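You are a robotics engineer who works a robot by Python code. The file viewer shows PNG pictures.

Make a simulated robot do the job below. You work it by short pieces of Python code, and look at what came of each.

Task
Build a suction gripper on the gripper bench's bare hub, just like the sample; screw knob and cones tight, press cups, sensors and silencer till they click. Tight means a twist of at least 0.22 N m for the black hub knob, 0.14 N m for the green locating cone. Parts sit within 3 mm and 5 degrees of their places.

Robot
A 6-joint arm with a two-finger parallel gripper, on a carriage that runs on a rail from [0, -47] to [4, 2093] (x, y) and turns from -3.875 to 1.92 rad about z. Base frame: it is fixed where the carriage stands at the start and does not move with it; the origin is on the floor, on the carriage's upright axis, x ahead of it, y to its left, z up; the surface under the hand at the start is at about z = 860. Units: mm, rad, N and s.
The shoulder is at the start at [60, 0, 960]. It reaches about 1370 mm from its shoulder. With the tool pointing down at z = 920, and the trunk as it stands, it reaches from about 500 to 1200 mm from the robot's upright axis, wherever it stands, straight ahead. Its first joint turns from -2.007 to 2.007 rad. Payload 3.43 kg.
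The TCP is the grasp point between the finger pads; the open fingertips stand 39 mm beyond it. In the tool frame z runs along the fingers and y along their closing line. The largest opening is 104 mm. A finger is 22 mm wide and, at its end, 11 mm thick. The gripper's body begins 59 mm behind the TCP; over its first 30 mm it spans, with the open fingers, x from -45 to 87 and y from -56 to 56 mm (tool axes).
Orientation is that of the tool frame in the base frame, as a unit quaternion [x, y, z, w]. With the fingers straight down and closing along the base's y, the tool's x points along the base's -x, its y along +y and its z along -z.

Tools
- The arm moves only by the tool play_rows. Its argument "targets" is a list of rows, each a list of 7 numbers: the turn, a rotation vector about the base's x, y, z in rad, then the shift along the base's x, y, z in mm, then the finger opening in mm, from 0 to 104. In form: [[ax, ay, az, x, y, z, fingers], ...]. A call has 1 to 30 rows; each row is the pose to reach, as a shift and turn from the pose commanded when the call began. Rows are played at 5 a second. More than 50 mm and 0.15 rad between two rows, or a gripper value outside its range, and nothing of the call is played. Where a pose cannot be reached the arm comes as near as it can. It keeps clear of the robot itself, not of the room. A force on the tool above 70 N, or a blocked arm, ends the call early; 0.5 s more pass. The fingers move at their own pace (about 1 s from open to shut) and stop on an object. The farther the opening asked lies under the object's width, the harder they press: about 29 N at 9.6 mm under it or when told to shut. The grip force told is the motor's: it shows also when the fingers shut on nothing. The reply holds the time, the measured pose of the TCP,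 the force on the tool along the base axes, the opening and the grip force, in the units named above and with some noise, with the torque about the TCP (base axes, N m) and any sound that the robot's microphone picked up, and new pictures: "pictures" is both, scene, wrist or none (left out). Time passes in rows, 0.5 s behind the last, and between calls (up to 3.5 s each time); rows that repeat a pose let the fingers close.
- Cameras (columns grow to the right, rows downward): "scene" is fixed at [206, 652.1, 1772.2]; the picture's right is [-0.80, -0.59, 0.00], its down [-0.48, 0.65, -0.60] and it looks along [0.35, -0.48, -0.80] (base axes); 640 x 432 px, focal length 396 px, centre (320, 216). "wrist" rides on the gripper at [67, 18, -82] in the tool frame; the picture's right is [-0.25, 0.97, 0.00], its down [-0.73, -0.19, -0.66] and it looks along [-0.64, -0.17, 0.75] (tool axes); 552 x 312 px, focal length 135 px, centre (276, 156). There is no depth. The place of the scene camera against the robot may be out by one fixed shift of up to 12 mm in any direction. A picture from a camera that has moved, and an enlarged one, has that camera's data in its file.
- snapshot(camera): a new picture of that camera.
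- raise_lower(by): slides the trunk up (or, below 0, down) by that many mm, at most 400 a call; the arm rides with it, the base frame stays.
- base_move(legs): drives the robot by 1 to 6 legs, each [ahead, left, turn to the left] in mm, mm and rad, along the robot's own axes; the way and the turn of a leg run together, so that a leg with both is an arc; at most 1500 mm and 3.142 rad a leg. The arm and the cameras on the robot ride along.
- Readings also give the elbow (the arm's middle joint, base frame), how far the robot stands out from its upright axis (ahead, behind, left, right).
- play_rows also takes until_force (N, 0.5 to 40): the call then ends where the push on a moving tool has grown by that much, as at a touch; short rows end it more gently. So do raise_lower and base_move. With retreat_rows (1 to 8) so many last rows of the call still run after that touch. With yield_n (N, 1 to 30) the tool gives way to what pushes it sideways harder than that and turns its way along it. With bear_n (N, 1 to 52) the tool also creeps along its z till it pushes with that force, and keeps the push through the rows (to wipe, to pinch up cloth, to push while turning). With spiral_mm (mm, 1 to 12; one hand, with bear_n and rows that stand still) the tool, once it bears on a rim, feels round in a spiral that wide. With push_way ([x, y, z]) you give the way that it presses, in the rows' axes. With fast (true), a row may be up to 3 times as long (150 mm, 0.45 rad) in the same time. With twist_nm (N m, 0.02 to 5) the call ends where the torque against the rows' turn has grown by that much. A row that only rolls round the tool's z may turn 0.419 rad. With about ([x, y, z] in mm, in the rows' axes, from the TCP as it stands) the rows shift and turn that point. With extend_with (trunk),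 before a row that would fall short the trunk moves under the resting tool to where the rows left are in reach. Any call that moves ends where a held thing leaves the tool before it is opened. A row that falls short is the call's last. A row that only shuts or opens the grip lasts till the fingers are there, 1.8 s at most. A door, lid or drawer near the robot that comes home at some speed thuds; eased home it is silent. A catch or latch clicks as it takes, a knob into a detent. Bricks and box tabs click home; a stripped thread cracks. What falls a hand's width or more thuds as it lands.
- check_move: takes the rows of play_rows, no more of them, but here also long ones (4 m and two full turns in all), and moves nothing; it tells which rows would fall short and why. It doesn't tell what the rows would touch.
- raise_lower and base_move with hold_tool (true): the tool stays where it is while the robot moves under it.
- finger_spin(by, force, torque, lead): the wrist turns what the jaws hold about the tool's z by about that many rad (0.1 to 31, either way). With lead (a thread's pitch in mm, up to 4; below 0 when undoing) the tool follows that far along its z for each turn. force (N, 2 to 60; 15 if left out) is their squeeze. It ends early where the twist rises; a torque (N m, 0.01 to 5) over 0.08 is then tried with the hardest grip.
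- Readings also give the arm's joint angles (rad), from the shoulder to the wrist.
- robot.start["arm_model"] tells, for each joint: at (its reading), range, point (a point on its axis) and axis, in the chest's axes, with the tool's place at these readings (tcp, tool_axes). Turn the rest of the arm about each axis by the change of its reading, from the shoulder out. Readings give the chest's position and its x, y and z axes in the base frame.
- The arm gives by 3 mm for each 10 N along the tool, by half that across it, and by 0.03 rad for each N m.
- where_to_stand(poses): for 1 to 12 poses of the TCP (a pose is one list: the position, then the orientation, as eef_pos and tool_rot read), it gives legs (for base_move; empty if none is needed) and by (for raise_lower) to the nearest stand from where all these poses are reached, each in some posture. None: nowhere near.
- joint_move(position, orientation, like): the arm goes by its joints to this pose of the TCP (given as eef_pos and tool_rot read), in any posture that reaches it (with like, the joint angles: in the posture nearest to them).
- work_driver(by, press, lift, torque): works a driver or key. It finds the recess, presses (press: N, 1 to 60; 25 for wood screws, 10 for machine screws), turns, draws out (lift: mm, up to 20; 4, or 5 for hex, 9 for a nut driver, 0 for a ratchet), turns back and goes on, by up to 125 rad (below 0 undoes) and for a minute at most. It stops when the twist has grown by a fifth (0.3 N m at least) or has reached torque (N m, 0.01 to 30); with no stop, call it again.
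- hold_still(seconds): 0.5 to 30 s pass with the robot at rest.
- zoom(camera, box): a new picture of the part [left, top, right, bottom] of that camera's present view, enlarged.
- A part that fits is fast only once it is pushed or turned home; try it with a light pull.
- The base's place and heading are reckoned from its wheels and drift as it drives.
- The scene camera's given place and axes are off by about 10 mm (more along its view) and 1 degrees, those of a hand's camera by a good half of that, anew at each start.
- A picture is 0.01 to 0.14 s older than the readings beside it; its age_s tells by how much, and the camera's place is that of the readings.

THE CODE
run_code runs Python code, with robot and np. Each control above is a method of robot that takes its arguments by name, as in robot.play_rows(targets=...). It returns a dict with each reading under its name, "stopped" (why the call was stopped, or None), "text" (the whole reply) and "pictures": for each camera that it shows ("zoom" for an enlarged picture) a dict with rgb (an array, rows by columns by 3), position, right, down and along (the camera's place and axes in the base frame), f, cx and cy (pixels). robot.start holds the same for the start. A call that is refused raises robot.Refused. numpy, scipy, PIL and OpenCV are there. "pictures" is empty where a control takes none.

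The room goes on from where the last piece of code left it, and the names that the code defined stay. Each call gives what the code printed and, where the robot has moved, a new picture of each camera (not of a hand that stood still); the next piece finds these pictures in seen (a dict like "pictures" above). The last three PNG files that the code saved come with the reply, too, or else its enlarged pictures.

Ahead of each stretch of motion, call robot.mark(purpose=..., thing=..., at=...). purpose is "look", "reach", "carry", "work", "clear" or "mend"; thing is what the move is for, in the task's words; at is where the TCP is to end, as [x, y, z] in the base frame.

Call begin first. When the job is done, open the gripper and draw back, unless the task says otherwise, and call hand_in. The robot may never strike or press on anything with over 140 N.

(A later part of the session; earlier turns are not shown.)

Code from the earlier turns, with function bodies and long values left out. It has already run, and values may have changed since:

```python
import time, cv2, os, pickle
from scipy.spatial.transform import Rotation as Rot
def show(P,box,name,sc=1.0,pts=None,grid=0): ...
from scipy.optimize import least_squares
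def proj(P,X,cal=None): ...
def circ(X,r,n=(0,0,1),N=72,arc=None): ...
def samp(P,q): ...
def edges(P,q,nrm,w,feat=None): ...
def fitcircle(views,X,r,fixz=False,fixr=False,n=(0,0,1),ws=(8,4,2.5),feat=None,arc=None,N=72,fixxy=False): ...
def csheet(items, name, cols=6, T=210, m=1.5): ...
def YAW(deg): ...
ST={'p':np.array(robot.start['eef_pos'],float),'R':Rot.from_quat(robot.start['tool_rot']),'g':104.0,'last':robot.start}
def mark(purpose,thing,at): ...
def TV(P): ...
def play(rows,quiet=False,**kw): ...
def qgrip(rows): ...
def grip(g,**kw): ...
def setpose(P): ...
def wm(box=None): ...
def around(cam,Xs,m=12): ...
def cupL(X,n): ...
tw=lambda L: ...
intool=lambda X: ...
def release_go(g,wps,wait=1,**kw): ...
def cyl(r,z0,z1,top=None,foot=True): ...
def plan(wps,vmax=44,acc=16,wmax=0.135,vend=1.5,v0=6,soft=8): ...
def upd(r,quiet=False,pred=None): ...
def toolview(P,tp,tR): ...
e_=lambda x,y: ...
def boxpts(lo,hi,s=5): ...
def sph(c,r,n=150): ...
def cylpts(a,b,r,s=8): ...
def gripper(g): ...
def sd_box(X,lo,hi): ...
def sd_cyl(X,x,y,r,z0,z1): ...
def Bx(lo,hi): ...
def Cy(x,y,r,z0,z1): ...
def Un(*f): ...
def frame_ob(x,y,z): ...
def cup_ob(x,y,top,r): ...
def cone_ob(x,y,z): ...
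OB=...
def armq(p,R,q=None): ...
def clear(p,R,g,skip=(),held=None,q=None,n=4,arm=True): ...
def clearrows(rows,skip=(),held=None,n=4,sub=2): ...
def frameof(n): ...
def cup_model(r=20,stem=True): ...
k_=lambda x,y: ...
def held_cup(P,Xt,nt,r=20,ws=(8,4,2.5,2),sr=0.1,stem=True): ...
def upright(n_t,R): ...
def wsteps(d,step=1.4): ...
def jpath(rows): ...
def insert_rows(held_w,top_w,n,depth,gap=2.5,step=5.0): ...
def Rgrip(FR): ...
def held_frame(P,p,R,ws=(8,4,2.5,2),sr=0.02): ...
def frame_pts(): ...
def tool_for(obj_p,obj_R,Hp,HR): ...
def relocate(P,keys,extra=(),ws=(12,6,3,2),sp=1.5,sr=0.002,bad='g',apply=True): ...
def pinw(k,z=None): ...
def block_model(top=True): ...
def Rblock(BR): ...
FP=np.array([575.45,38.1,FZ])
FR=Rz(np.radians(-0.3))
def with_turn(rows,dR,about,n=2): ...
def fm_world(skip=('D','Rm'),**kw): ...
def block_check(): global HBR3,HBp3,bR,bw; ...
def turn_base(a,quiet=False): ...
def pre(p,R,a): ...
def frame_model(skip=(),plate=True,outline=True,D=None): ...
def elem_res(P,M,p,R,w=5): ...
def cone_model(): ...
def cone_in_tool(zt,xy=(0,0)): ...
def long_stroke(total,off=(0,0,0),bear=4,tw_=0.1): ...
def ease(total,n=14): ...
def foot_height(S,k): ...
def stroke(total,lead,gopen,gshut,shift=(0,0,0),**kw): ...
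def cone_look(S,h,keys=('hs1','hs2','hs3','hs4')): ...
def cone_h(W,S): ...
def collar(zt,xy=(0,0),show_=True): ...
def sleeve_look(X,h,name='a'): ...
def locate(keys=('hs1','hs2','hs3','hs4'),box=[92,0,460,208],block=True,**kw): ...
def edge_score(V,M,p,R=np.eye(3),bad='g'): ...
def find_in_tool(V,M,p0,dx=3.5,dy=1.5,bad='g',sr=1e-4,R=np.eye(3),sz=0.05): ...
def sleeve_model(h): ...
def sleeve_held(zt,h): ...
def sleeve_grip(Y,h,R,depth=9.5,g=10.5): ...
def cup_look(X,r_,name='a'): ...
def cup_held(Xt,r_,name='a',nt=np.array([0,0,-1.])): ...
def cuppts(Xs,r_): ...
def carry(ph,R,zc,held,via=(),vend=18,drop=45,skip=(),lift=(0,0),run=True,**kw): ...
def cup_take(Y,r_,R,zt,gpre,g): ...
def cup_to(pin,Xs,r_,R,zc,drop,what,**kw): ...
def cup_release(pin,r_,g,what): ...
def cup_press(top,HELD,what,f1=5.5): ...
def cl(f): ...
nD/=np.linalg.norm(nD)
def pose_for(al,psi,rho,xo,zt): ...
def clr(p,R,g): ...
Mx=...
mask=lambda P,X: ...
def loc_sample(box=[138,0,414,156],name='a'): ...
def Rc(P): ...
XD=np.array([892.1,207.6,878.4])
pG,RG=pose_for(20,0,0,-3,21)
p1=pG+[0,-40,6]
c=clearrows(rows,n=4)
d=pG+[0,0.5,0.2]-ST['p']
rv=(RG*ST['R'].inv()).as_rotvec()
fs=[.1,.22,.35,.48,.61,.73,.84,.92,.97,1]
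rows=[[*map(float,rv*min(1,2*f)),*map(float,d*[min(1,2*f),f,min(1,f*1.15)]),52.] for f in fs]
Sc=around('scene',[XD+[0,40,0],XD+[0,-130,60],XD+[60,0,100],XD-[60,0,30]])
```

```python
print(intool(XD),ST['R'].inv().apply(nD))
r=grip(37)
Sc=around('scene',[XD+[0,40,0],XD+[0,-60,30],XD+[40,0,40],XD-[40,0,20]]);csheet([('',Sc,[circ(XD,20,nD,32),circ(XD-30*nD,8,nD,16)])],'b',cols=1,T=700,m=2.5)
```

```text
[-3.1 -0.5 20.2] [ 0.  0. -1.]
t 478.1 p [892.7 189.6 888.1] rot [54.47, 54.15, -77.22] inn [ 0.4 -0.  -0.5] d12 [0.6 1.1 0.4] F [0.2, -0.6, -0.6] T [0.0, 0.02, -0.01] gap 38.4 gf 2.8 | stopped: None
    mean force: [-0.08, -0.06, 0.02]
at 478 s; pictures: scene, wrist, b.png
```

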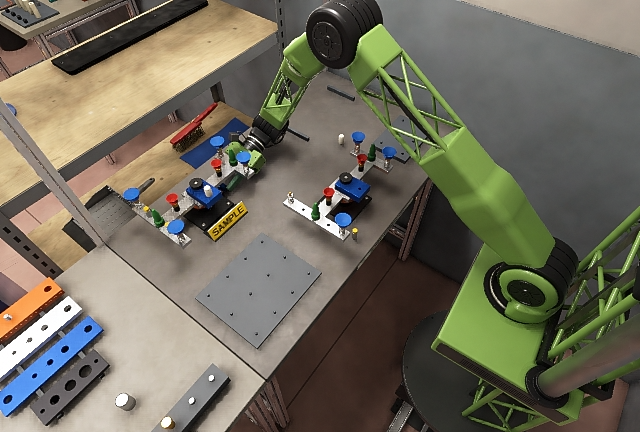

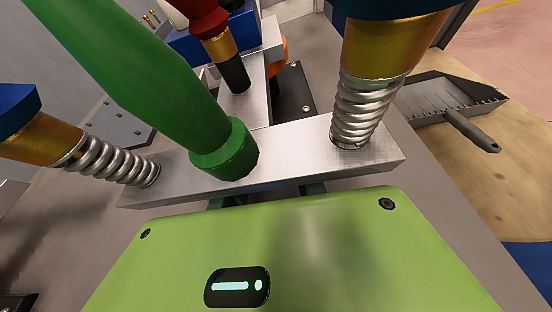

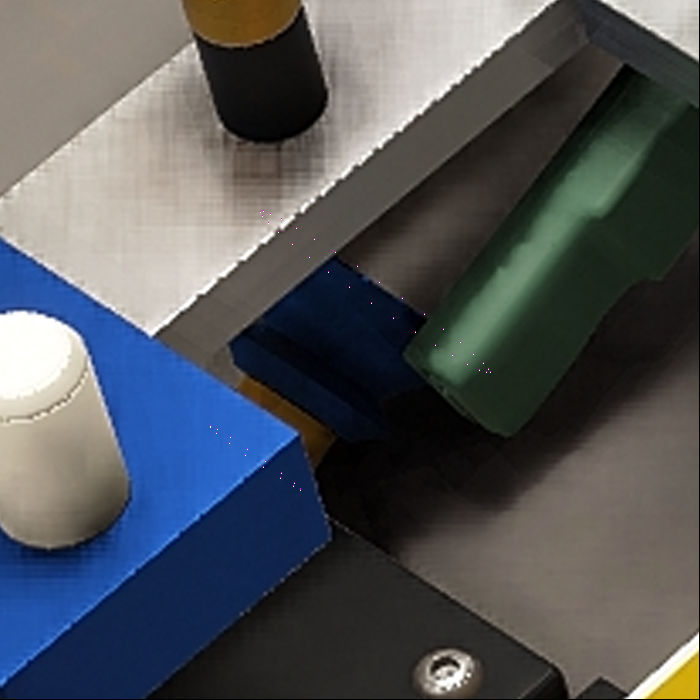

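```python
Xs=intool(XD)*[1,0,1];nt=ST['R'].inv().apply(nD)
def cuppts2(Xs,nt,r_): return np.vstack([cylpts(Xs,Xs-nt*4,r_),cylpts(Xs-nt*4,Xs-nt*21,r_*.72),cylpts(Xs-nt*21,Xs-nt*30,8)])
p=ST['p'];mark('carry','blue cup',p+[0,-125,30])
rows=qgrip(plan([dict(p=p+[0,-35,9],b=15,v=14),dict(p=p+[0,-125,30],v=30)]))
print(len(rows),clearrows(rows,held=cuppts2(Xs,nt,20),n=5))
r=play(rows)
Vw=wm([230,104,322,208])
q,n,u=held_cup(Vw,Xs,nt,20,stem=False);print(np.round(q,2).tolist(),np.round(n,3).tolist())
csheet([('',TV(Vw),cupL(q,n))],'a',cols=1,T=600,m=1.5)
Sc=around('scene',[tw(q)+[30,40,30],tw(q)-[30,40,30]]);csheet([('',Sc,cupL(tw(q),ST['R'].apply(n)))],'b',cols=1,T=600,m=2.2)
```

```text
8 [(-0.8, 'table', 'held', 1), (5.8, 'sample frame', 'fingers', 1), (6.4, 'sample base', 'held', 1), (11.1, 'sample top', 'cam', 1), (41.2, 'sign', 'fingers', 1)]
t 480.1 p [892.   65.2 917.3] rot [54.46, 54.12, -77.21] inn [-0.9  0.7 -1.1] d12 [0.8 0.1 0.5] F [0.0, -0.1, -0.2] T [-0.02, 0.0, 0.01] gap 38.4 gf 2.6 | stopped: None
track: shift [0.21, 0.33, 0.01] turn [2.82, 4.36, 0.11] n 44 med 0.53 in 0.75
[-2.78, 0.33, 20.2] [-0.045, 0.055, -0.998]
at 480 s; pictures: scene, wrist, a.png, b.png
```

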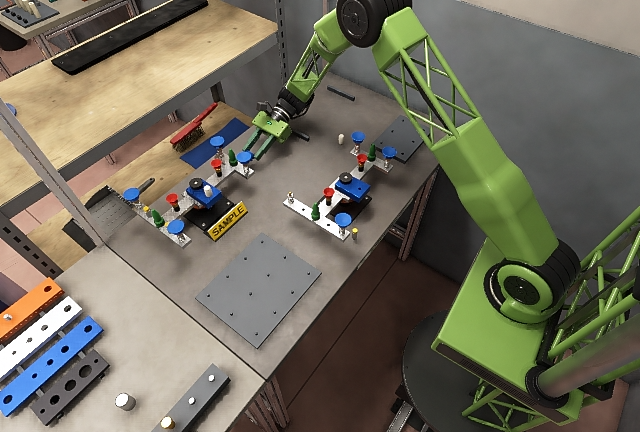

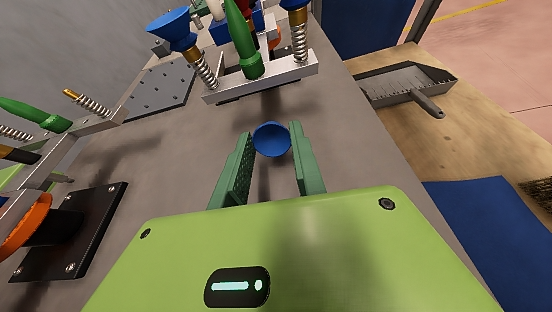

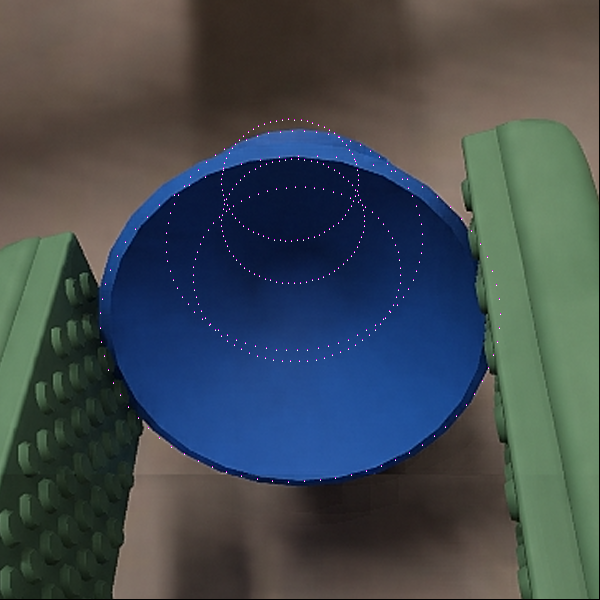

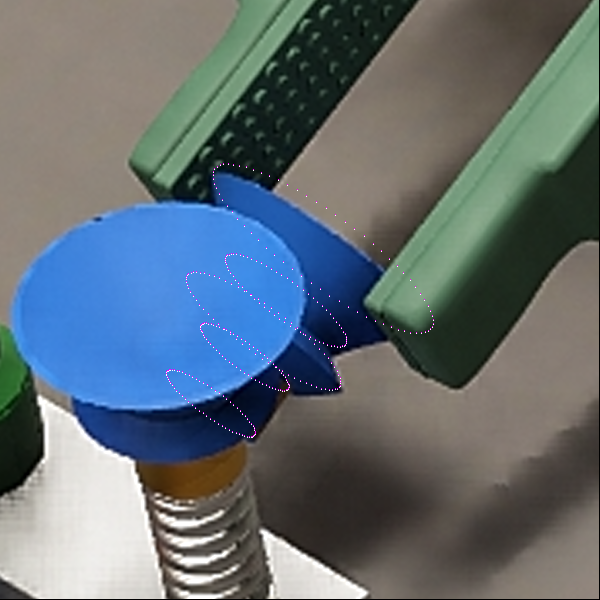

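```python
def blue_outline(P,Xc,r_=26):
    rgb=P['rgb'].astype(float);f=(rgb[...,2]-rgb[...,0])/(rgb.sum(2)+25);g_=(rgb[...,2]-rgb[...,1])
    m=((f>0.14)&(g_>3)).astype(np.uint8);m=cv2.morphologyEx(m,cv2.MORPH_OPEN,np.ones((3,3),np.uint8))
    n,lab=cv2.connectedComponents(m);q=proj(P,Xc);k=lab[int(q[1]),int(q[0])]
    cs,_=cv2.findContours((lab==k).astype(np.uint8),cv2.RETR_EXTERNAL,cv2.CHAIN_APPROX_NONE);c=max(cs,key=len)[:,0,:].astype(float)+0.5
    t=np.roll(c,-4,0)-np.roll(c,4,0);nr=np.c_[t[:,1],-t[:,0]];nr/=np.linalg.norm(nr,axis=1,keepdims=True)+1e-9;nr*=np.sign(((c-c.mean(0))*nr).sum(1))[:,None]
    out=samp(P,c+5*nr).astype(float);green=(out[:,1]>out[:,0]*1.12+2)&(out[:,1]>out[:,2]*1.02)
    return (c+0.5*nr)[~green]
def fit_cup_outline(P,X0,n0,wn=0.0):
    C=blue_outline(P,X0)[::2]
    def unpack(x): n=np.array([x[3],x[4],-1.]);return x[:3],n/np.linalg.norm(n)
    def sd(L):
        Q=proj(P,L).astype(np.float32).reshape(-1,1,2);return np.array([-cv2.pointPolygonTest(Q,(float(a),float(b)),True) for a,b in C])
    def res(x):
        X,n=unpack(x);d=np.minimum(np.minimum(sd(circ(X,19.9,n,120)),sd(circ(X-n*1.0,19.9,n,120))),sd(circ(X-n*16,14,n,120)));return d
    s=least_squares(res,np.r_[X0,-n0[0]/n0[2],-n0[1]/n0[2]],loss='cauchy',f_scale=0.8,diff_step=None,x_scale=[1,1,1,.03,.03],jac=lambda x:np.array([(res(x+h)-res(x-h))/(2*h.max()) for h in np.diag([.1,.1,.1,.003,.003])]).T)
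    X,n=unpack(s.x);print('rim',np.round(X,2).tolist(),'n',np.round(n,3).tolist(),'med',round(float(np.median(np.abs(s.fun))),2),len(C));return X,n,C
V=TV(Vw);q,n,C=fit_cup_outline(V,Xs,nt)
csheet([('',V,cupL(q,n)[:1]+cupL(q,n)[2:3]+cupL(q,n)[4:]),('',Sc,cupL(tw(q),ST['R'].apply(n)))],'a',cols=2,T=650,m=1.4)
```

```text
rim [-1.88, 0.18, 19.22] n [0.009, 0.001, -1.0] med 0.5 234
at 480 s; pictures: a.png
```

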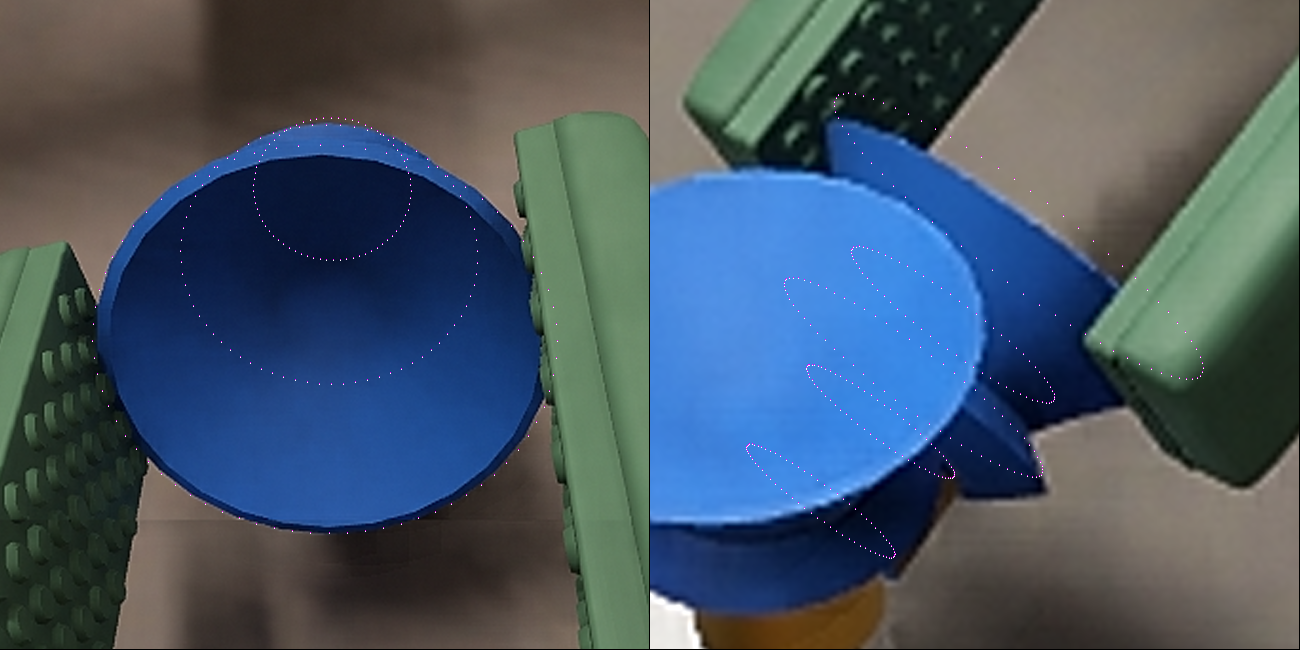

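```python
S1=np.array([480.8,126.3,901.5]);keysS=[k for k in OB if k not in('sen1',)]
def clr2(p,R,g,keys):
    G={k:p+R.apply(v) for k,v in gripper(g).items()}
    return sorted((round(float(OB[k](v).min()),1),k,part) for k in keys for part,v in G.items())
near=['table','frame','hub','block','knob','coneP','cupOnA','sprA','cupOnRp']
res=[]
for yaw in range(-180,180,15):
    best=None
    for lean in (0,-8,8,-15,15):
        R_=YAW(yaw)*Rot.from_rotvec([0,np.radians(lean),0]);p_=S1+[0,0,-8]-R_.apply([0,0,17])
        c=clr2(p_,R_,28,near);res.append((yaw,lean,c[0]))
for yaw in range(-180,180,15): print(yaw,[(l,c[0],c[1][:6],c[2][:4]) for y,l,c in res if y==yaw])
```

```text
-180 [(0, -6.9, 'cupOnA', 'body'), (-8, -7.0, 'cupOnA', 'body'), (8, -9.1, 'cupOnA', 'body'), (-15, -7.1, 'cupOnR', 'cam'), (15, -6.0, 'cupOnA', 'body')]
-165 [(0, -9.5, 'cupOnA', 'body'), (-8, -5.5, 'cupOnA', 'body'), (8, -4.9, 'cupOnA', 'body'), (-15, -7.9, 'cupOnR', 'cam'), (15, 1.6, 'frame', 'fing')]
-150 [(0, -6.9, 'cupOnA', 'body'), (-8, -8.8, 'cupOnA', 'body'), (8, 1.7, 'cupOnA', 'body'), (-15, -7.7, 'coneP', 'cam'), (15, 6.8, 'frame', 'fing')]
-135 [(0, -0.5, 'cupOnA', 'body'), (-8, -8.8, 'cupOnA', 'body'), (8, 9.4, 'cupOnA', 'body'), (-15, -7.5, 'coneP', 'cam'), (15, 13.5, 'block', 'body')]
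-120 [(0, 1.7, 'cupOnA', 'body'), (-8, -6.2, 'cupOnA', 'body'), (8, 7.8, 'cupOnA', 'cam'), (-15, -9.3, 'cupOnA', 'body'), (15, 6.3, 'block', 'body')]
-105 [(0, -0.2, 'cupOnA', 'cam'), (-8, -4.3, 'cupOnA', 'body'), (8, 3.2, 'cupOnA', 'cam'), (-15, -9.3, 'cupOnA', 'body'), (15, 6.6, 'block', 'body')]
-90 [(0, -2.4, 'cupOnA', 'cam'), (-8, -5.2, 'cupOnA', 'body'), (8, 2.9, 'cupOnA', 'cam'), (-15, -9.3, 'cupOnA', 'body'), (15, 8.8, 'block', 'back')]
-75 [(0, -1.0, 'cupOnA', 'cam'), (-8, -8.8, 'cupOnA', 'body'), (8, 2.9, 'cupOnA', 'cam'), (-15, -8.1, 'cupOnA', 'body'), (15, 3.2, 'block', 'back')]
-60 [(0, -3.7, 'cupOnA', 'body'), (-8, -8.8, 'cupOnA', 'body'), (8, 3.8, 'cupOnA', 'cam'), (-15, -5.9, 'cupOnA', 'body'), (15, 3.9, 'block', 'back')]
-45 [(0, -9.5, 'cupOnA', 'body'), (-8, -6.8, 'cupOnA', 'body'), (8, -2.0, 'cupOnA', 'body'), (-15, -6.2, 'cupOnA', 'body'), (15, 2.5, 'block', 'back')]
-30 [(0, -7.8, 'cupOnA', 'body'), (-8, -7.2, 'cupOnA', 'body'), (8, -9.1, 'cupOnA', 'body'), (-15, -7.7, 'cupOnA', 'body'), (15, -3.0, 'cupOnA', 'body')]
-15 [(0, -7.0, 'cupOnA', 'body'), (-8, -7.3, 'cupOnA', 'body'), (8, -7.3, 'cupOnA', 'body'), (-15, -9.9, 'cupOnA', 'body'), (15, -9.9, 'cupOnA', 'body')]
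0 [(0, -6.9, 'cupOnA', 'body'), (-8, -9.1, 'cupOnA', 'body'), (8, -7.0, 'cupOnA', 'body'), (-15, -6.0, 'cupOnA', 'body'), (15, -7.0, 'cupOnA', 'body')]
15 [(0, -9.5, 'cupOnA', 'body'), (-8, -4.9, 'cupOnA', 'body'), (8, -5.5, 'cupOnA', 'body'), (-15, 1.0, 'cupOnA', 'back'), (15, -5.3, 'cupOnA', 'body')]
30 [(0, -6.9, 'cupOnA', 'body'), (-8, -2.4, 'cupOnA', 'back'), (8, -8.8, 'cupOnA', 'body'), (-15, -2.2, 'cupOnA', 'back'), (15, -6.5, 'cupOnA', 'body')]
45 [(0, -9.3, 'cupOnA', 'back'), (-8, -7.0, 'cupOnA', 'back'), (8, -9.3, 'cupOnA', 'back'), (-15, -0.3, 'cupOnA', 'back'), (15, -6.9, 'cupOnA', 'body')]
60 [(0, -9.3, 'cupOnA', 'back'), (-8, -3.2, 'cupOnA', 'back'), (8, -7.6, 'cupOnA', 'back'), (-15, 4.3, 'cupOnA', 'back'), (15, -9.5, 'cupOnA', 'back')]
75 [(0, -9.3, 'cupOnA', 'back'), (-8, -1.3, 'cupOnA', 'back'), (8, -7.5, 'cupOnA', 'back'), (-15, 6.2, 'cupOnA', 'back'), (15, -9.5, 'cupOnA', 'back')]
90 [(0, -9.3, 'cupOnA', 'back'), (-8, -2.2, 'cupOnA', 'back'), (8, -6.0, 'cupOnA', 'back'), (-15, 5.3, 'cupOnA', 'back'), (15, -9.5, 'cupOnA', 'back')]
105 [(0, -9.3, 'cupOnA', 'back'), (-8, -5.9, 'cupOnA', 'back'), (8, -9.3, 'cupOnA', 'back'), (-15, 1.5, 'cupOnA', 'back'), (15, -9.3, 'cupOnA', 'back')]
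120 [(0, -4.3, 'cupOnA', 'back'), (-8, -4.3, 'cupOnA', 'back'), (8, -8.8, 'cupOnA', 'body'), (-15, -2.2, 'cupOnA', 'back'), (15, -5.9, 'cupOnA', 'body')]
135 [(0, -9.5, 'cupOnA', 'body'), (-8, -2.0, 'cupOnA', 'body'), (8, -6.8, 'cupOnA', 'body'), (-15, -0.7, 'cupOnA', 'back'), (15, -6.2, 'cupOnA', 'body')]
150 [(0, -7.8, 'cupOnA', 'body'), (-8, -9.1, 'cupOnA', 'body'), (8, -7.2, 'cupOnA', 'body'), (-15, -3.4, 'knob', 'cam'), (15, -7.7, 'cupOnA', 'body')]
165 [(0, -7.0, 'cupOnA', 'body'), (-8, -7.3, 'cupOnA', 'body'), (8, -7.3, 'cupOnA', 'body'), (-15, -9.9, 'cupOnA', 'body'), (15, -9.9, 'cupOnA', 'body')]
at 480 s; pictures: none, as the robot has not moved
```

```python
for yaw in (0,15,30,45,60,75,90):
    o=[]
    for lean in (-18,-22,-26,-30,-34):
        R_=YAW(yaw)*Rot.from_rotvec([0,np.radians(lean),0]);p_=S1+[0,0,-9]-R_.apply([0,0,16])
        c=clr2(p_,R_,28,near);o.append((lean,c[0][0],c[0][1][:6],c[0][2][:4]))
    print(yaw,o)
a=pinw('B');OB['cupOnB']=cup_ob(a[0],a[1],994,20)
H2=FP+FR@np.array([42,135,0.]);H1=FP+FR@np.array([-42,135,0.]);print(H1,H2)
for yaw in (-10,0,10):
    o=[]
    for lean in (0,-18,-22,-26,-30,-34):
        R_=YAW(yaw)*Rot.from_rotvec([0,np.radians(lean),0]);p_=np.r_[H2[:2],965.5-9]-R_.apply([0,0,16])
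        c=clr2(p_,R_,26,near+['cupOnB','sprB']);o.append((lean,c[0][0],c[0][1][:6],c[0][2][:4]))
    print('S2',yaw,o)
del OB['cupOnB']
```

```text
0 [(-18, -3.2, 'cupOnA', 'body'), (-22, -1.9, 'frame', 'fing'), (-26, -0.2, 'frame', 'fing'), (-30, 1.6, 'frame', 'fing'), (-34, 1.9, 'frame', 'fing')]
15 [(-18, 1.7, 'cupOnA', 'back'), (-22, 2.9, 'frame', 'fing'), (-26, 4.4, 'frame', 'fing'), (-30, 6.1, 'frame', 'fing'), (-34, 7.4, 'frame', 'fing')]
30 [(-18, 1.1, 'cupOnA', 'back'), (-22, 5.6, 'cupOnA', 'back'), (-26, 10.9, 'cupOnA', 'back'), (-30, 12.8, 'frame', 'fing'), (-34, 14.1, 'frame', 'fing')]
45 [(-18, 4.4, 'cupOnA', 'back'), (-22, 9.7, 'cupOnA', 'back'), (-26, 12.4, 'block', 'body'), (-30, 13.0, 'block', 'body'), (-34, 13.9, 'block', 'body')]
60 [(-18, 3.7, 'block', 'body'), (-22, 3.0, 'block', 'body'), (-26, 2.4, 'block', 'body'), (-30, 2.2, 'block', 'body'), (-34, 2.2, 'block', 'body')]
75 [(-18, 1.3, 'block', 'body'), (-22, -2.5, 'block', 'body'), (-26, -6.2, 'block', 'body'), (-30, -8.5, 'block', 'body'), (-34, -8.6, 'block', 'body')]
90 [(-18, 9.8, 'cupOnA', 'back'), (-22, 8.0, 'block', 'body'), (-26, 3.0, 'block', 'body'), (-30, -1.5, 'block', 'body'), (-34, -6.1, 'block', 'body')]
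[534.2 173.3 933.2] [618.2 172.9 933.2]
S2 -10 [(0, 11.6, 'cupOnB', 'fing'), (-18, 11.1, 'frame', 'fing'), (-22, 10.4, 'coneP', 'fing'), (-26, 7.6, 'coneP', 'fing'), (-30, 4.5, 'coneP', 'fing'), (-34, 2.4, 'coneP', 'fing')]
S2 0 [(0, 14.2, 'cupOnB', 'fing'), (-18, 11.1, 'frame', 'fing'), (-22, 10.6, 'frame', 'fing'), (-26, 10.2, 'frame', 'fing'), (-30, 2.7, 'cupOnA', 'cam'), (-34, -2.7, 'cupOnA', 'cam')]
S2 10 [(0, 11.5, 'cupOnB', 'fing'), (-18, 11.1, 'frame', 'fing'), (-22, 10.2, 'coneP', 'fing'), (-26, 7.3, 'coneP', 'fing'), (-30, 2.7, 'cupOnA', 'cam'), (-34, -5.9, 'cupOnA', 'cam')]
at 480 s; pictures: none, as the robot has not moved
```

```python
Xs=np.array([-2.1,0.1,19.5]);nt=np.array([0.015,0.0,-1.]);nt/=np.linalg.norm(nt);HELD=Xs-30*nt
R=upright(nt,YAW(0));top=pinw('B'); ph=top+[0,0,6]-R.apply(HELD);p=ST['p']
rvT=(R*ST['R'].inv()).as_rotvec();Rf=lambda f:Rot.from_rotvec(rvT*f)*ST['R']
rows=qgrip(plan([dict(p=[850,62,985],R=Rf(.3),b=45),dict(p=[735,105,1052],R=Rf(.8),b=55),dict(p=ph+[0,0,24],R=R,b=10),dict(p=ph,v=16)]))
c=clearrows(rows,held=cuppts2(Xs,nt,20),n=6);t=robot.check_move(targets=rows)['text'][:200];print(len(rows),c,t)
assert c[0][0]>4 and 'every row' in t
mark('carry','blue cup',ph-[0,0,16]); r=play(rows)
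W,u=locate()
Vw=wm([230,104,322,208]);V=TV(Vw);q,n,C=fit_cup_outline(V,Xs,nt)
p_,q_,n_=cup_held(Xs,19.93,'b')
print('pin top in tool',intool(top),'HELD',HELD,'now',q-30*n)
Sc=around('scene',[top+[30,30,60],top-[30,30,40]])
csheet([('',W,[circ(top-[0,0,40],7.7),circ(top-[0,0,10.4],7.7),circ(top-[0,0,3],3.9),circ(tw(q-30*n),8),circ(tw(q),20)]),('',Sc,cupL(tw(q),ST['R'].apply(n))+[circ(top-[0,0,10.4],7.7)])],'a',cols=2,T=650,m=1.3)
```

```text
18 [(6.0, 'frame', 'held', 18), (16.2, 'sprB', 'held', 18), (28.5, 'sample top', 'fingers', 8), (30.4, 'table', 'held', 1), (35.7, 'sample frame', 'held', 2), (58.8, 'bars', 'wrist', 1)] every row is in reach
t 484.0 p [ 658.5  171.  1028.3] rot [0.02, 0.89, -0.05] inn [-1.1 -2.  -0.5] d12 [ 0.1 -0.2 -0.7] F [0.0, 0.0, -0.2] T [0.04, 0.04, 0.03] gap 38.4 gf 3.1 | stopped: None
track: shift [0.46, 0.5, 0.75] turn [-0.03, -0.08, 0.23] n 301 med 0.26 in 0.93
tool at [ 658.   170.5 1027.6]
rim [-2.59, -0.03, 20.3] n [0.024, 0.004, -1.0] med 0.42 236
rim (flat, r fixed) [-1.09, 0.46, 18.25] 0.42
track: shift [0.1, 0.03, 0.12] turn [0.83, -2.69, -2.07] n 45 med 0.13 in 0.93
rim [-0.99, 0.49, 18.37] n [0.047, 0.014, -0.999]
pin top in tool [-4.1  2.1 54.3] HELD [-2.5  0.1 49.5] now [-3.3 -0.2 50.3]
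at 484 s; pictures: scene, wrist, b.png, a.png
```

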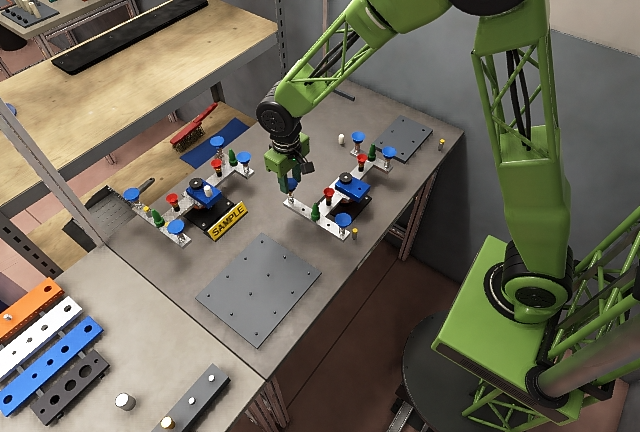

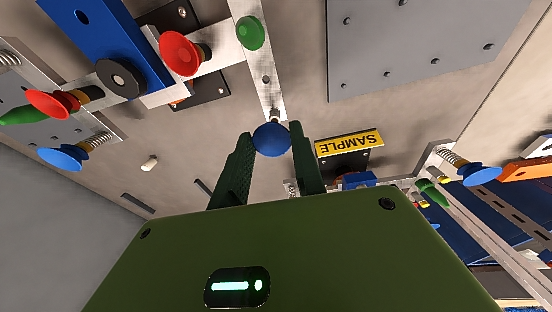

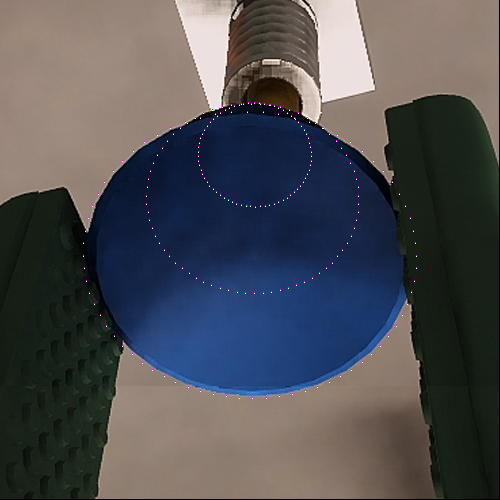

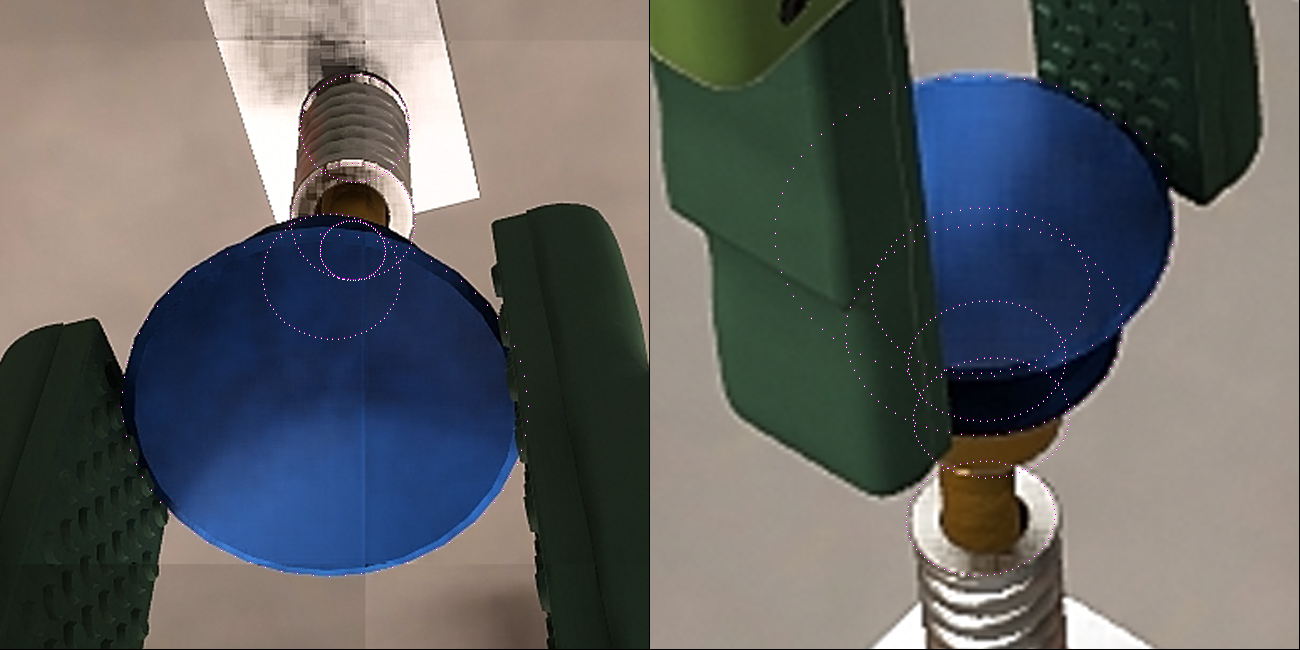

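```python
def fit_cup2(views,X0,n0,ws=(5,3,2.5),rb=14,hb=16):
    parts=[(0.3,19.9),(hb,rb),(30,8.0)]
    def L(x):
        n=np.array([x[3],x[4],1.]);n/=np.linalg.norm(n);return [circ(x[:3]-n*h,r_,n,96) for h,r_ in parts]
    x=np.r_[X0,n0[0]/n0[2],n0[1]/n0[2]]
    for w in ws:
        E=[];Ls=L(x)
        for P in views:
            Q=[proj(P,l) for l in Ls]
            for i,q_ in enumerate(Q):
                ok=np.ones(len(q_),bool)
                for j in range(len(Q)):
                    if j<i: ok&=np.array([cv2.pointPolygonTest(Q[j].astype(np.float32).reshape(-1,1,2),(float(a),float(b)),True)<-2 for a,b in q_])
                if i>0:
                    d=proj(P,Ls[i].mean(0))-proj(P,Ls[0].mean(0));d/=np.linalg.norm(d);v=q_-proj(P,Ls[i].mean(0));ok&=(v@d)/np.linalg.norm(v,axis=1)>0.1
                t=np.gradient(q_,axis=0);nr=np.c_[t[:,1],-t[:,0]];nr/=np.linalg.norm(nr,axis=1,keepdims=True);nr*=np.sign(((q_-q_.mean(0))*nr).sum(1))[:,None]
                g=samp(P,q_[:,None,:]+np.linspace(-w-1,w+3,7)[None,:,None]*nr[:,None,:]).astype(float)
                ok&=~((g[...,1]>g[...,0]*1.12+2)&(g[...,1]>g[...,2]*1.02)).any(1)
                if ok.sum()<3: continue
                e,m=edges(P,q_[ok],nr[ok],w);k=m>4
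                E.append((P,i,np.where(ok)[0][k],e[k],nr[ok][k],np.sqrt(np.minimum(m[k]/30,1))))
        def res(x):
            Ls=L(x);return np.concatenate([((proj(P,Ls[i][id_])-e)*nr).sum(1)*wt for P,i,id_,e,nr,wt in E])
        s=least_squares(res,x,loss='cauchy',f_scale=0.7,x_scale=[1,1,1,.03,.03]);x=s.x
    n=np.array([x[3],x[4],1.]);n/=np.linalg.norm(n)
    print([(P['cam'],i,len(id_)) for P,i,id_,*_ in E],'med',round(float(np.median(np.abs(s.fun))),2))
    return x[:3],n
Wv=setpose(dict(Vw))
sp_,_,e=fitcircle([Sc],top-[0,0,10.4],7.68,fixz=True,fixr=True,ws=(4,2.5));sw_,_,e2=fitcircle([Wv],top-[0,0,10.4],7.68,fixz=True,fixr=True,ws=(6,3,2.5));print('spring top scene',sp_,e,'wrist',sw_,e2,'pin',top)
n0=ST['R'].apply([0.06,0,-1])
for vs in ([Wv],[Sc],[Wv,Sc]):
    Xw,nw=fit_cup2(vs,tw(q),n0);print(np.round(intool(Xw),2).tolist(),np.round(ST['R'].inv().apply(nw),3).tolist(),'bottom',np.round(intool(Xw-30*nw),2).tolist(),'pin-bottom',np.round(top-(Xw-30*nw),2).tolist())
csheet([('',Wv,cupL(Xw,nw)),('',Sc,cupL(Xw,nw))],'a',cols=2,T=650,m=1.3)
```

```text
spring top scene [660.7 172.5 962.8] 0.1910243698424531 wrist [660.5 172.6 962.8] 0.04894616818416689 pin [661.2 172.7 973.2]
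[('wrist', 0, 69), ('wrist', 1, 18)] med 0.29
[-1.76, 0.29, 19.22] [0.032, 0.013, -0.999] bottom [-2.71, -0.09, 49.2] pin-bottom [1.27, 2.22, -5.14]
[('scene', 0, 38), ('scene', 1, 24), ('scene', 2, 32)] med 0.27
[0.75, 3.61, 14.9] [0.052, 0.009, -0.999] bottom [-0.82, 3.35, 44.85] pin-bottom [3.06, -1.22, -9.53]
[('wrist', 0, 69), ('wrist', 1, 15), ('scene', 0, 38), ('scene', 1, 25), ('scene', 2, 33)] med 0.32
[-2.33, 0.06, 20.17] [0.051, 0.009, -0.999] bottom [-3.86, -0.22, 50.13] pin-bottom [0.14, 2.36, -4.2]
at 484 s; pictures: a.png
```

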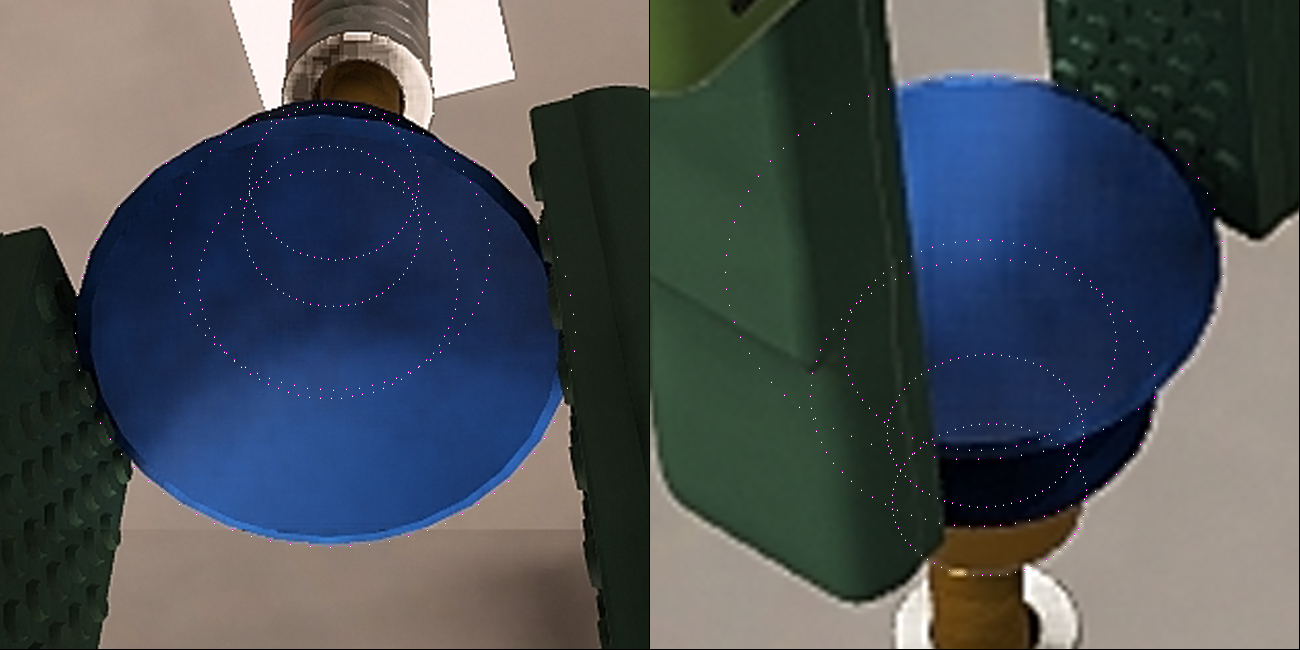

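```python
Xs=intool(Xw);nt=ST['R'].inv().apply(nw);HELD=Xs-30*nt
R=upright(nt,ST['R']);tgt=top+[-0.1,-0.4,1.8]-R.apply(HELD)
d=tgt-ST['p'];rv=(R*ST['R'].inv()).as_rotvec();print(d,np.degrees(rv))
r=play([[*map(float,rv*f),*map(float,d*f),37.] for f in (.4,.8,1)])
W,u=locate()
Wv=wm([230,104,322,208]);Sc=around('scene',[top+[30,30,60],top-[30,30,40]])
Xw,nw=fit_cup2([Wv,Sc],tw(Xs),ST['R'].apply(nt));print(np.round(intool(Xw),2).tolist(),np.round(nw,3).tolist(),'pin-bottom',np.round(top-(Xw-30*nw),2).tolist(),'by tool',top-tw(HELD))
csheet([('',Wv,cupL(Xw,nw)+[circ(top-[0,0,10.4],7.7)]),('',Sc,cupL(Xw,nw)+[circ(top-[0,0,10.4],7.7)])],'a',cols=2,T=650,m=1.3)
```

```text
[ 1.7  1.5 -2.3] [ 0.5  1.9 -0. ]
t 484.9 p [ 660.2  172.3 1025.4] rot [0.5, 2.89, -0.23] inn [1.5 0.9 0.7] d12 [-0.4 -0.1 -0.6] F [0.7, 0.8, -0.2] T [-0.03, 0.01, -0.03] gap 38.4 gf 3.4 | stopped: None
track: shift [-0.89, -1.29, -0.27] turn [0.14, 0.11, 0.1] n 296 med 0.26 in 0.96
tool at [ 661.1  173.5 1025.7]
[('wrist', 0, 69), ('wrist', 1, 17), ('scene', 0, 39), ('scene', 1, 27), ('scene', 2, 37)] med 0.26
[-2.1, 0.14, 19.8] [0.006, 0.005, 1.0] pin-bottom [-0.87, -1.0, -2.64] by tool [-1.3 -1.  -2.3]
at 485 s; pictures: scene, wrist, a.png
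```

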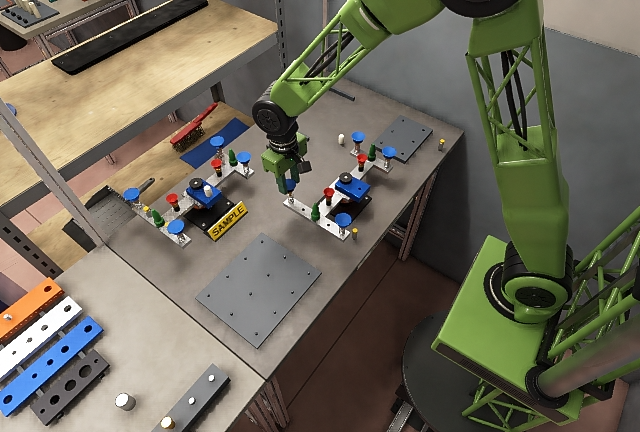

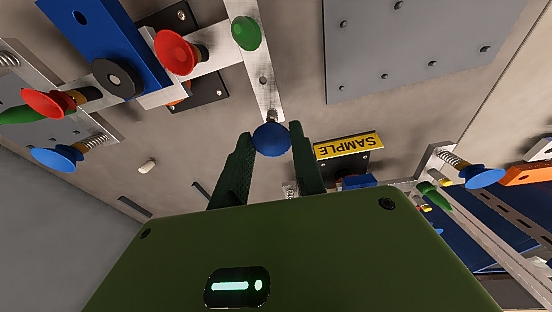

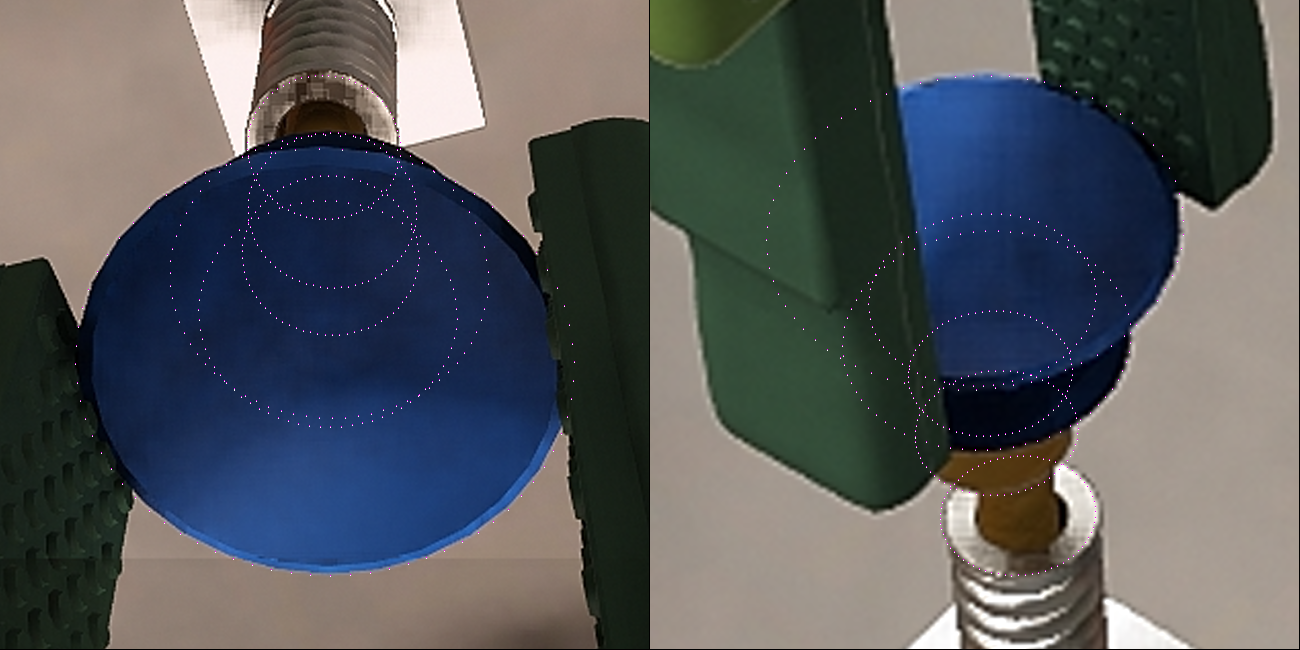

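```python
off=np.array([-1.05,-1.0,0]);HELD=intool(top-off+[0,0,2.45])
r=cup_press(top-0.3*off,HELD,'blue cup',f1=4.5)
if r and 'snap' in r['text']:
    r=play([[0,0,0,0,0,z,float(ST['g'])] for z in (1.5,3,3.6,3.6,3.6)])
Wv=wm([230,104,322,208]);Sc=around('scene',[top+[30,30,60],top-[30,30,40]])
Xw,nw=fit_cup2([Wv,Sc],top+[0,0,20.5],np.array([0,0,1.]),ws=(10,6,3,2.5));print('rim',Xw,np.round(intool(Xw),2).tolist(),np.round(nw,3).tolist())
csheet([('',Wv,cupL(Xw,nw)+[circ(top-[0,0,10.4],7.7)]),('',Sc,cupL(Xw,nw)+[circ(top-[0,0,10.4],7.7)])],'a',cols=2,T=650,m=1.3)
```

```text
t 486.5 p [ 660.4  172.9 1015.9] rot [0.38, 2.78, -0.27] inn [0.2 0.2 0.5] d12 [-0.8  0.6  1.4] F [-0.8, -0.8, -0.6] T [0.04, 0.0, 0.03] gap 38.4 gf 2.7 | stopped: None
depth 7.3
t 488.3 p [ 660.2  173.1 1008.8] rot [0.3, 2.75, -0.23] inn [-0.6  0.4  2.1] d12 [-1.5  2.2 -1.1] F [-0.3, -3.8, 3.7] T [-0.11, -0.02, 0.06] gap 38.1 gf 3.2 | stopped: None
    heard: snap
t 489.4 p [ 660.1  173.3 1010.6] rot [0.24, 2.73, -0.16] inn None d12 [ 0.1  0.1 -1.1] F [2.2, -1.6, 1.1] T [-0.06, -0.05, 0.06] gap 38.6 gf 2.5 | stopped: stopped in row 4: the held thing left the tool; the commanded pose is now the measured one
[('wrist', 0, 67), ('wrist', 1, 20), ('wrist', 2, 7), ('scene', 0, 37), ('scene', 1, 26), ('scene', 2, 32)] med 0.75
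rim [660.9 173.6 994.7] [-1.61, 0.23, 15.82] [0.015, 0.005, 1.0]
at 489 s; pictures: scene, wrist, a.png
```

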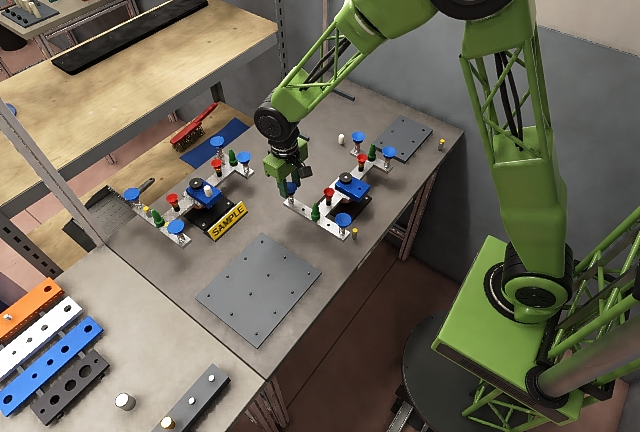

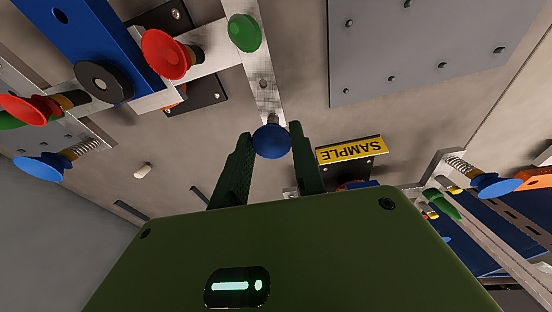

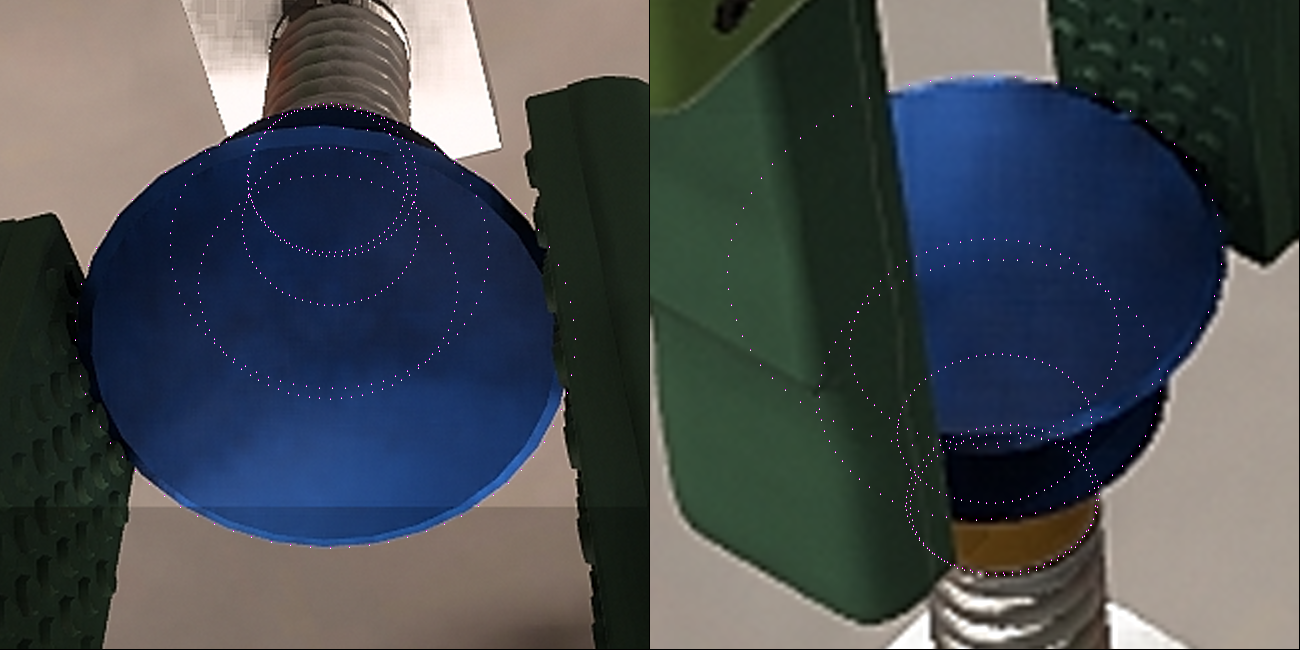

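```python
W,u=locate()
Wv=wm([230,104,322,208]);Sc=around('scene',[top+[30,30,60],top-[30,30,40]])
Xw,nw=fit_cup2([Wv,Sc],top+[0,0,20.5],np.array([0,0,1.]),ws=(6,3,2.5));print('rim',Xw,np.round(intool(Xw),2).tolist(),np.round(nw,3).tolist())
for k in ['A','B','C','D']:
    a=pinw(k);Sc=around('scene',[a+[30,30,60],a-[30,30,40]])
    b,_,e=fitcircle([Sc],a+[0,0,20],19.9,fixxy=True,fixr=True,ws=(6,3,2.5),arc=None if k!='B' else (2.2,5.2));print(k,b,e)
print(robot.hold_still(seconds=0.5)['text'][-200:]) if False else None
```

```text
track: shift [0.46, 0.62, 0.27] turn [-0.04, -0.01, 0.11] n 281 med 0.3 in 0.93
tool at [ 659.6  172.6 1010.3]
[('wrist', 0, 66), ('wrist', 1, 19), ('wrist', 2, 7), ('scene', 0, 36), ('scene', 1, 27), ('scene', 2, 33)] med 0.45
rim [660.6 172.9 994.3] [-1.73, 0.19, 15.97] [0.013, -0.002, 1.0]
A [491.2 173.5 993.4] 0.227954502873721
B [661.2 172.7 993.1] 0.2578484456907258
C [522.7 -96.6 993.1] 0.1650119921079009
D [626.7 -97.2 993.3] 0.23356621685776585
at 489 s; pictures: 2119_zoom.png, 2120_zoom.png, 2121_zoom.png
```

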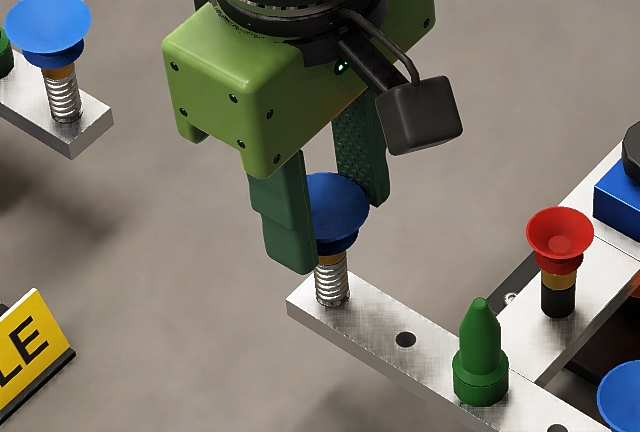

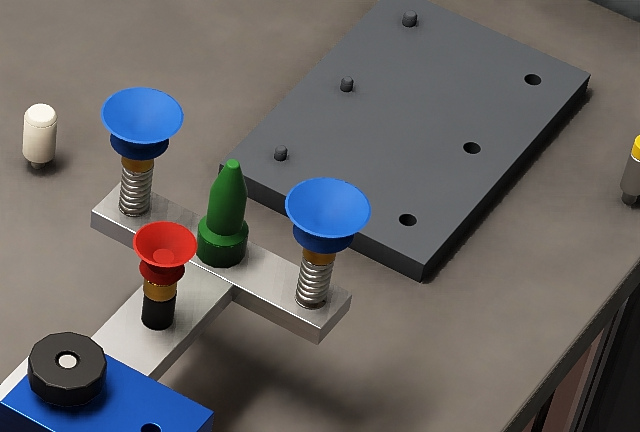

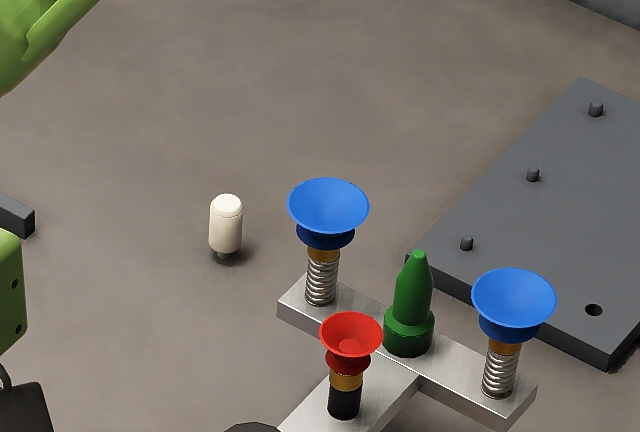

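```python
mark('work','blue cup',ST['p']+[0,0,2.5])
r=play([[0,0,0,0,0,z,37.] for z in (1.2,2.4,2.4,2.4)])
a=pinw('B');Sc=around('scene',[a+[30,30,60],a-[30,30,40]])
b,_,e=fitcircle([Sc],a+[0,0,20],19.9,fixxy=True,fixr=True,ws=(6,3,2.5),arc=(2.2,5.2));print(b,e)
```

```text
t 490.3 p [ 659.7  172.8 1012.3] rot [0.31, 2.74, -0.23] inn [ 0.5  0.5 -1.9] d12 [ 0.   0.1 -1.2] F [-0.2, 0.1, -2.8] T [-0.01, 0.0, -0.01] gap 38.6 gf 2.8 | stopped: None
    mean force: [-0.3, 0.0, -2.78]
[661.2 172.7 993.2] 0.3156719056652873
at 490 s; pictures: scene, wrist, 2124_zoom.png
```

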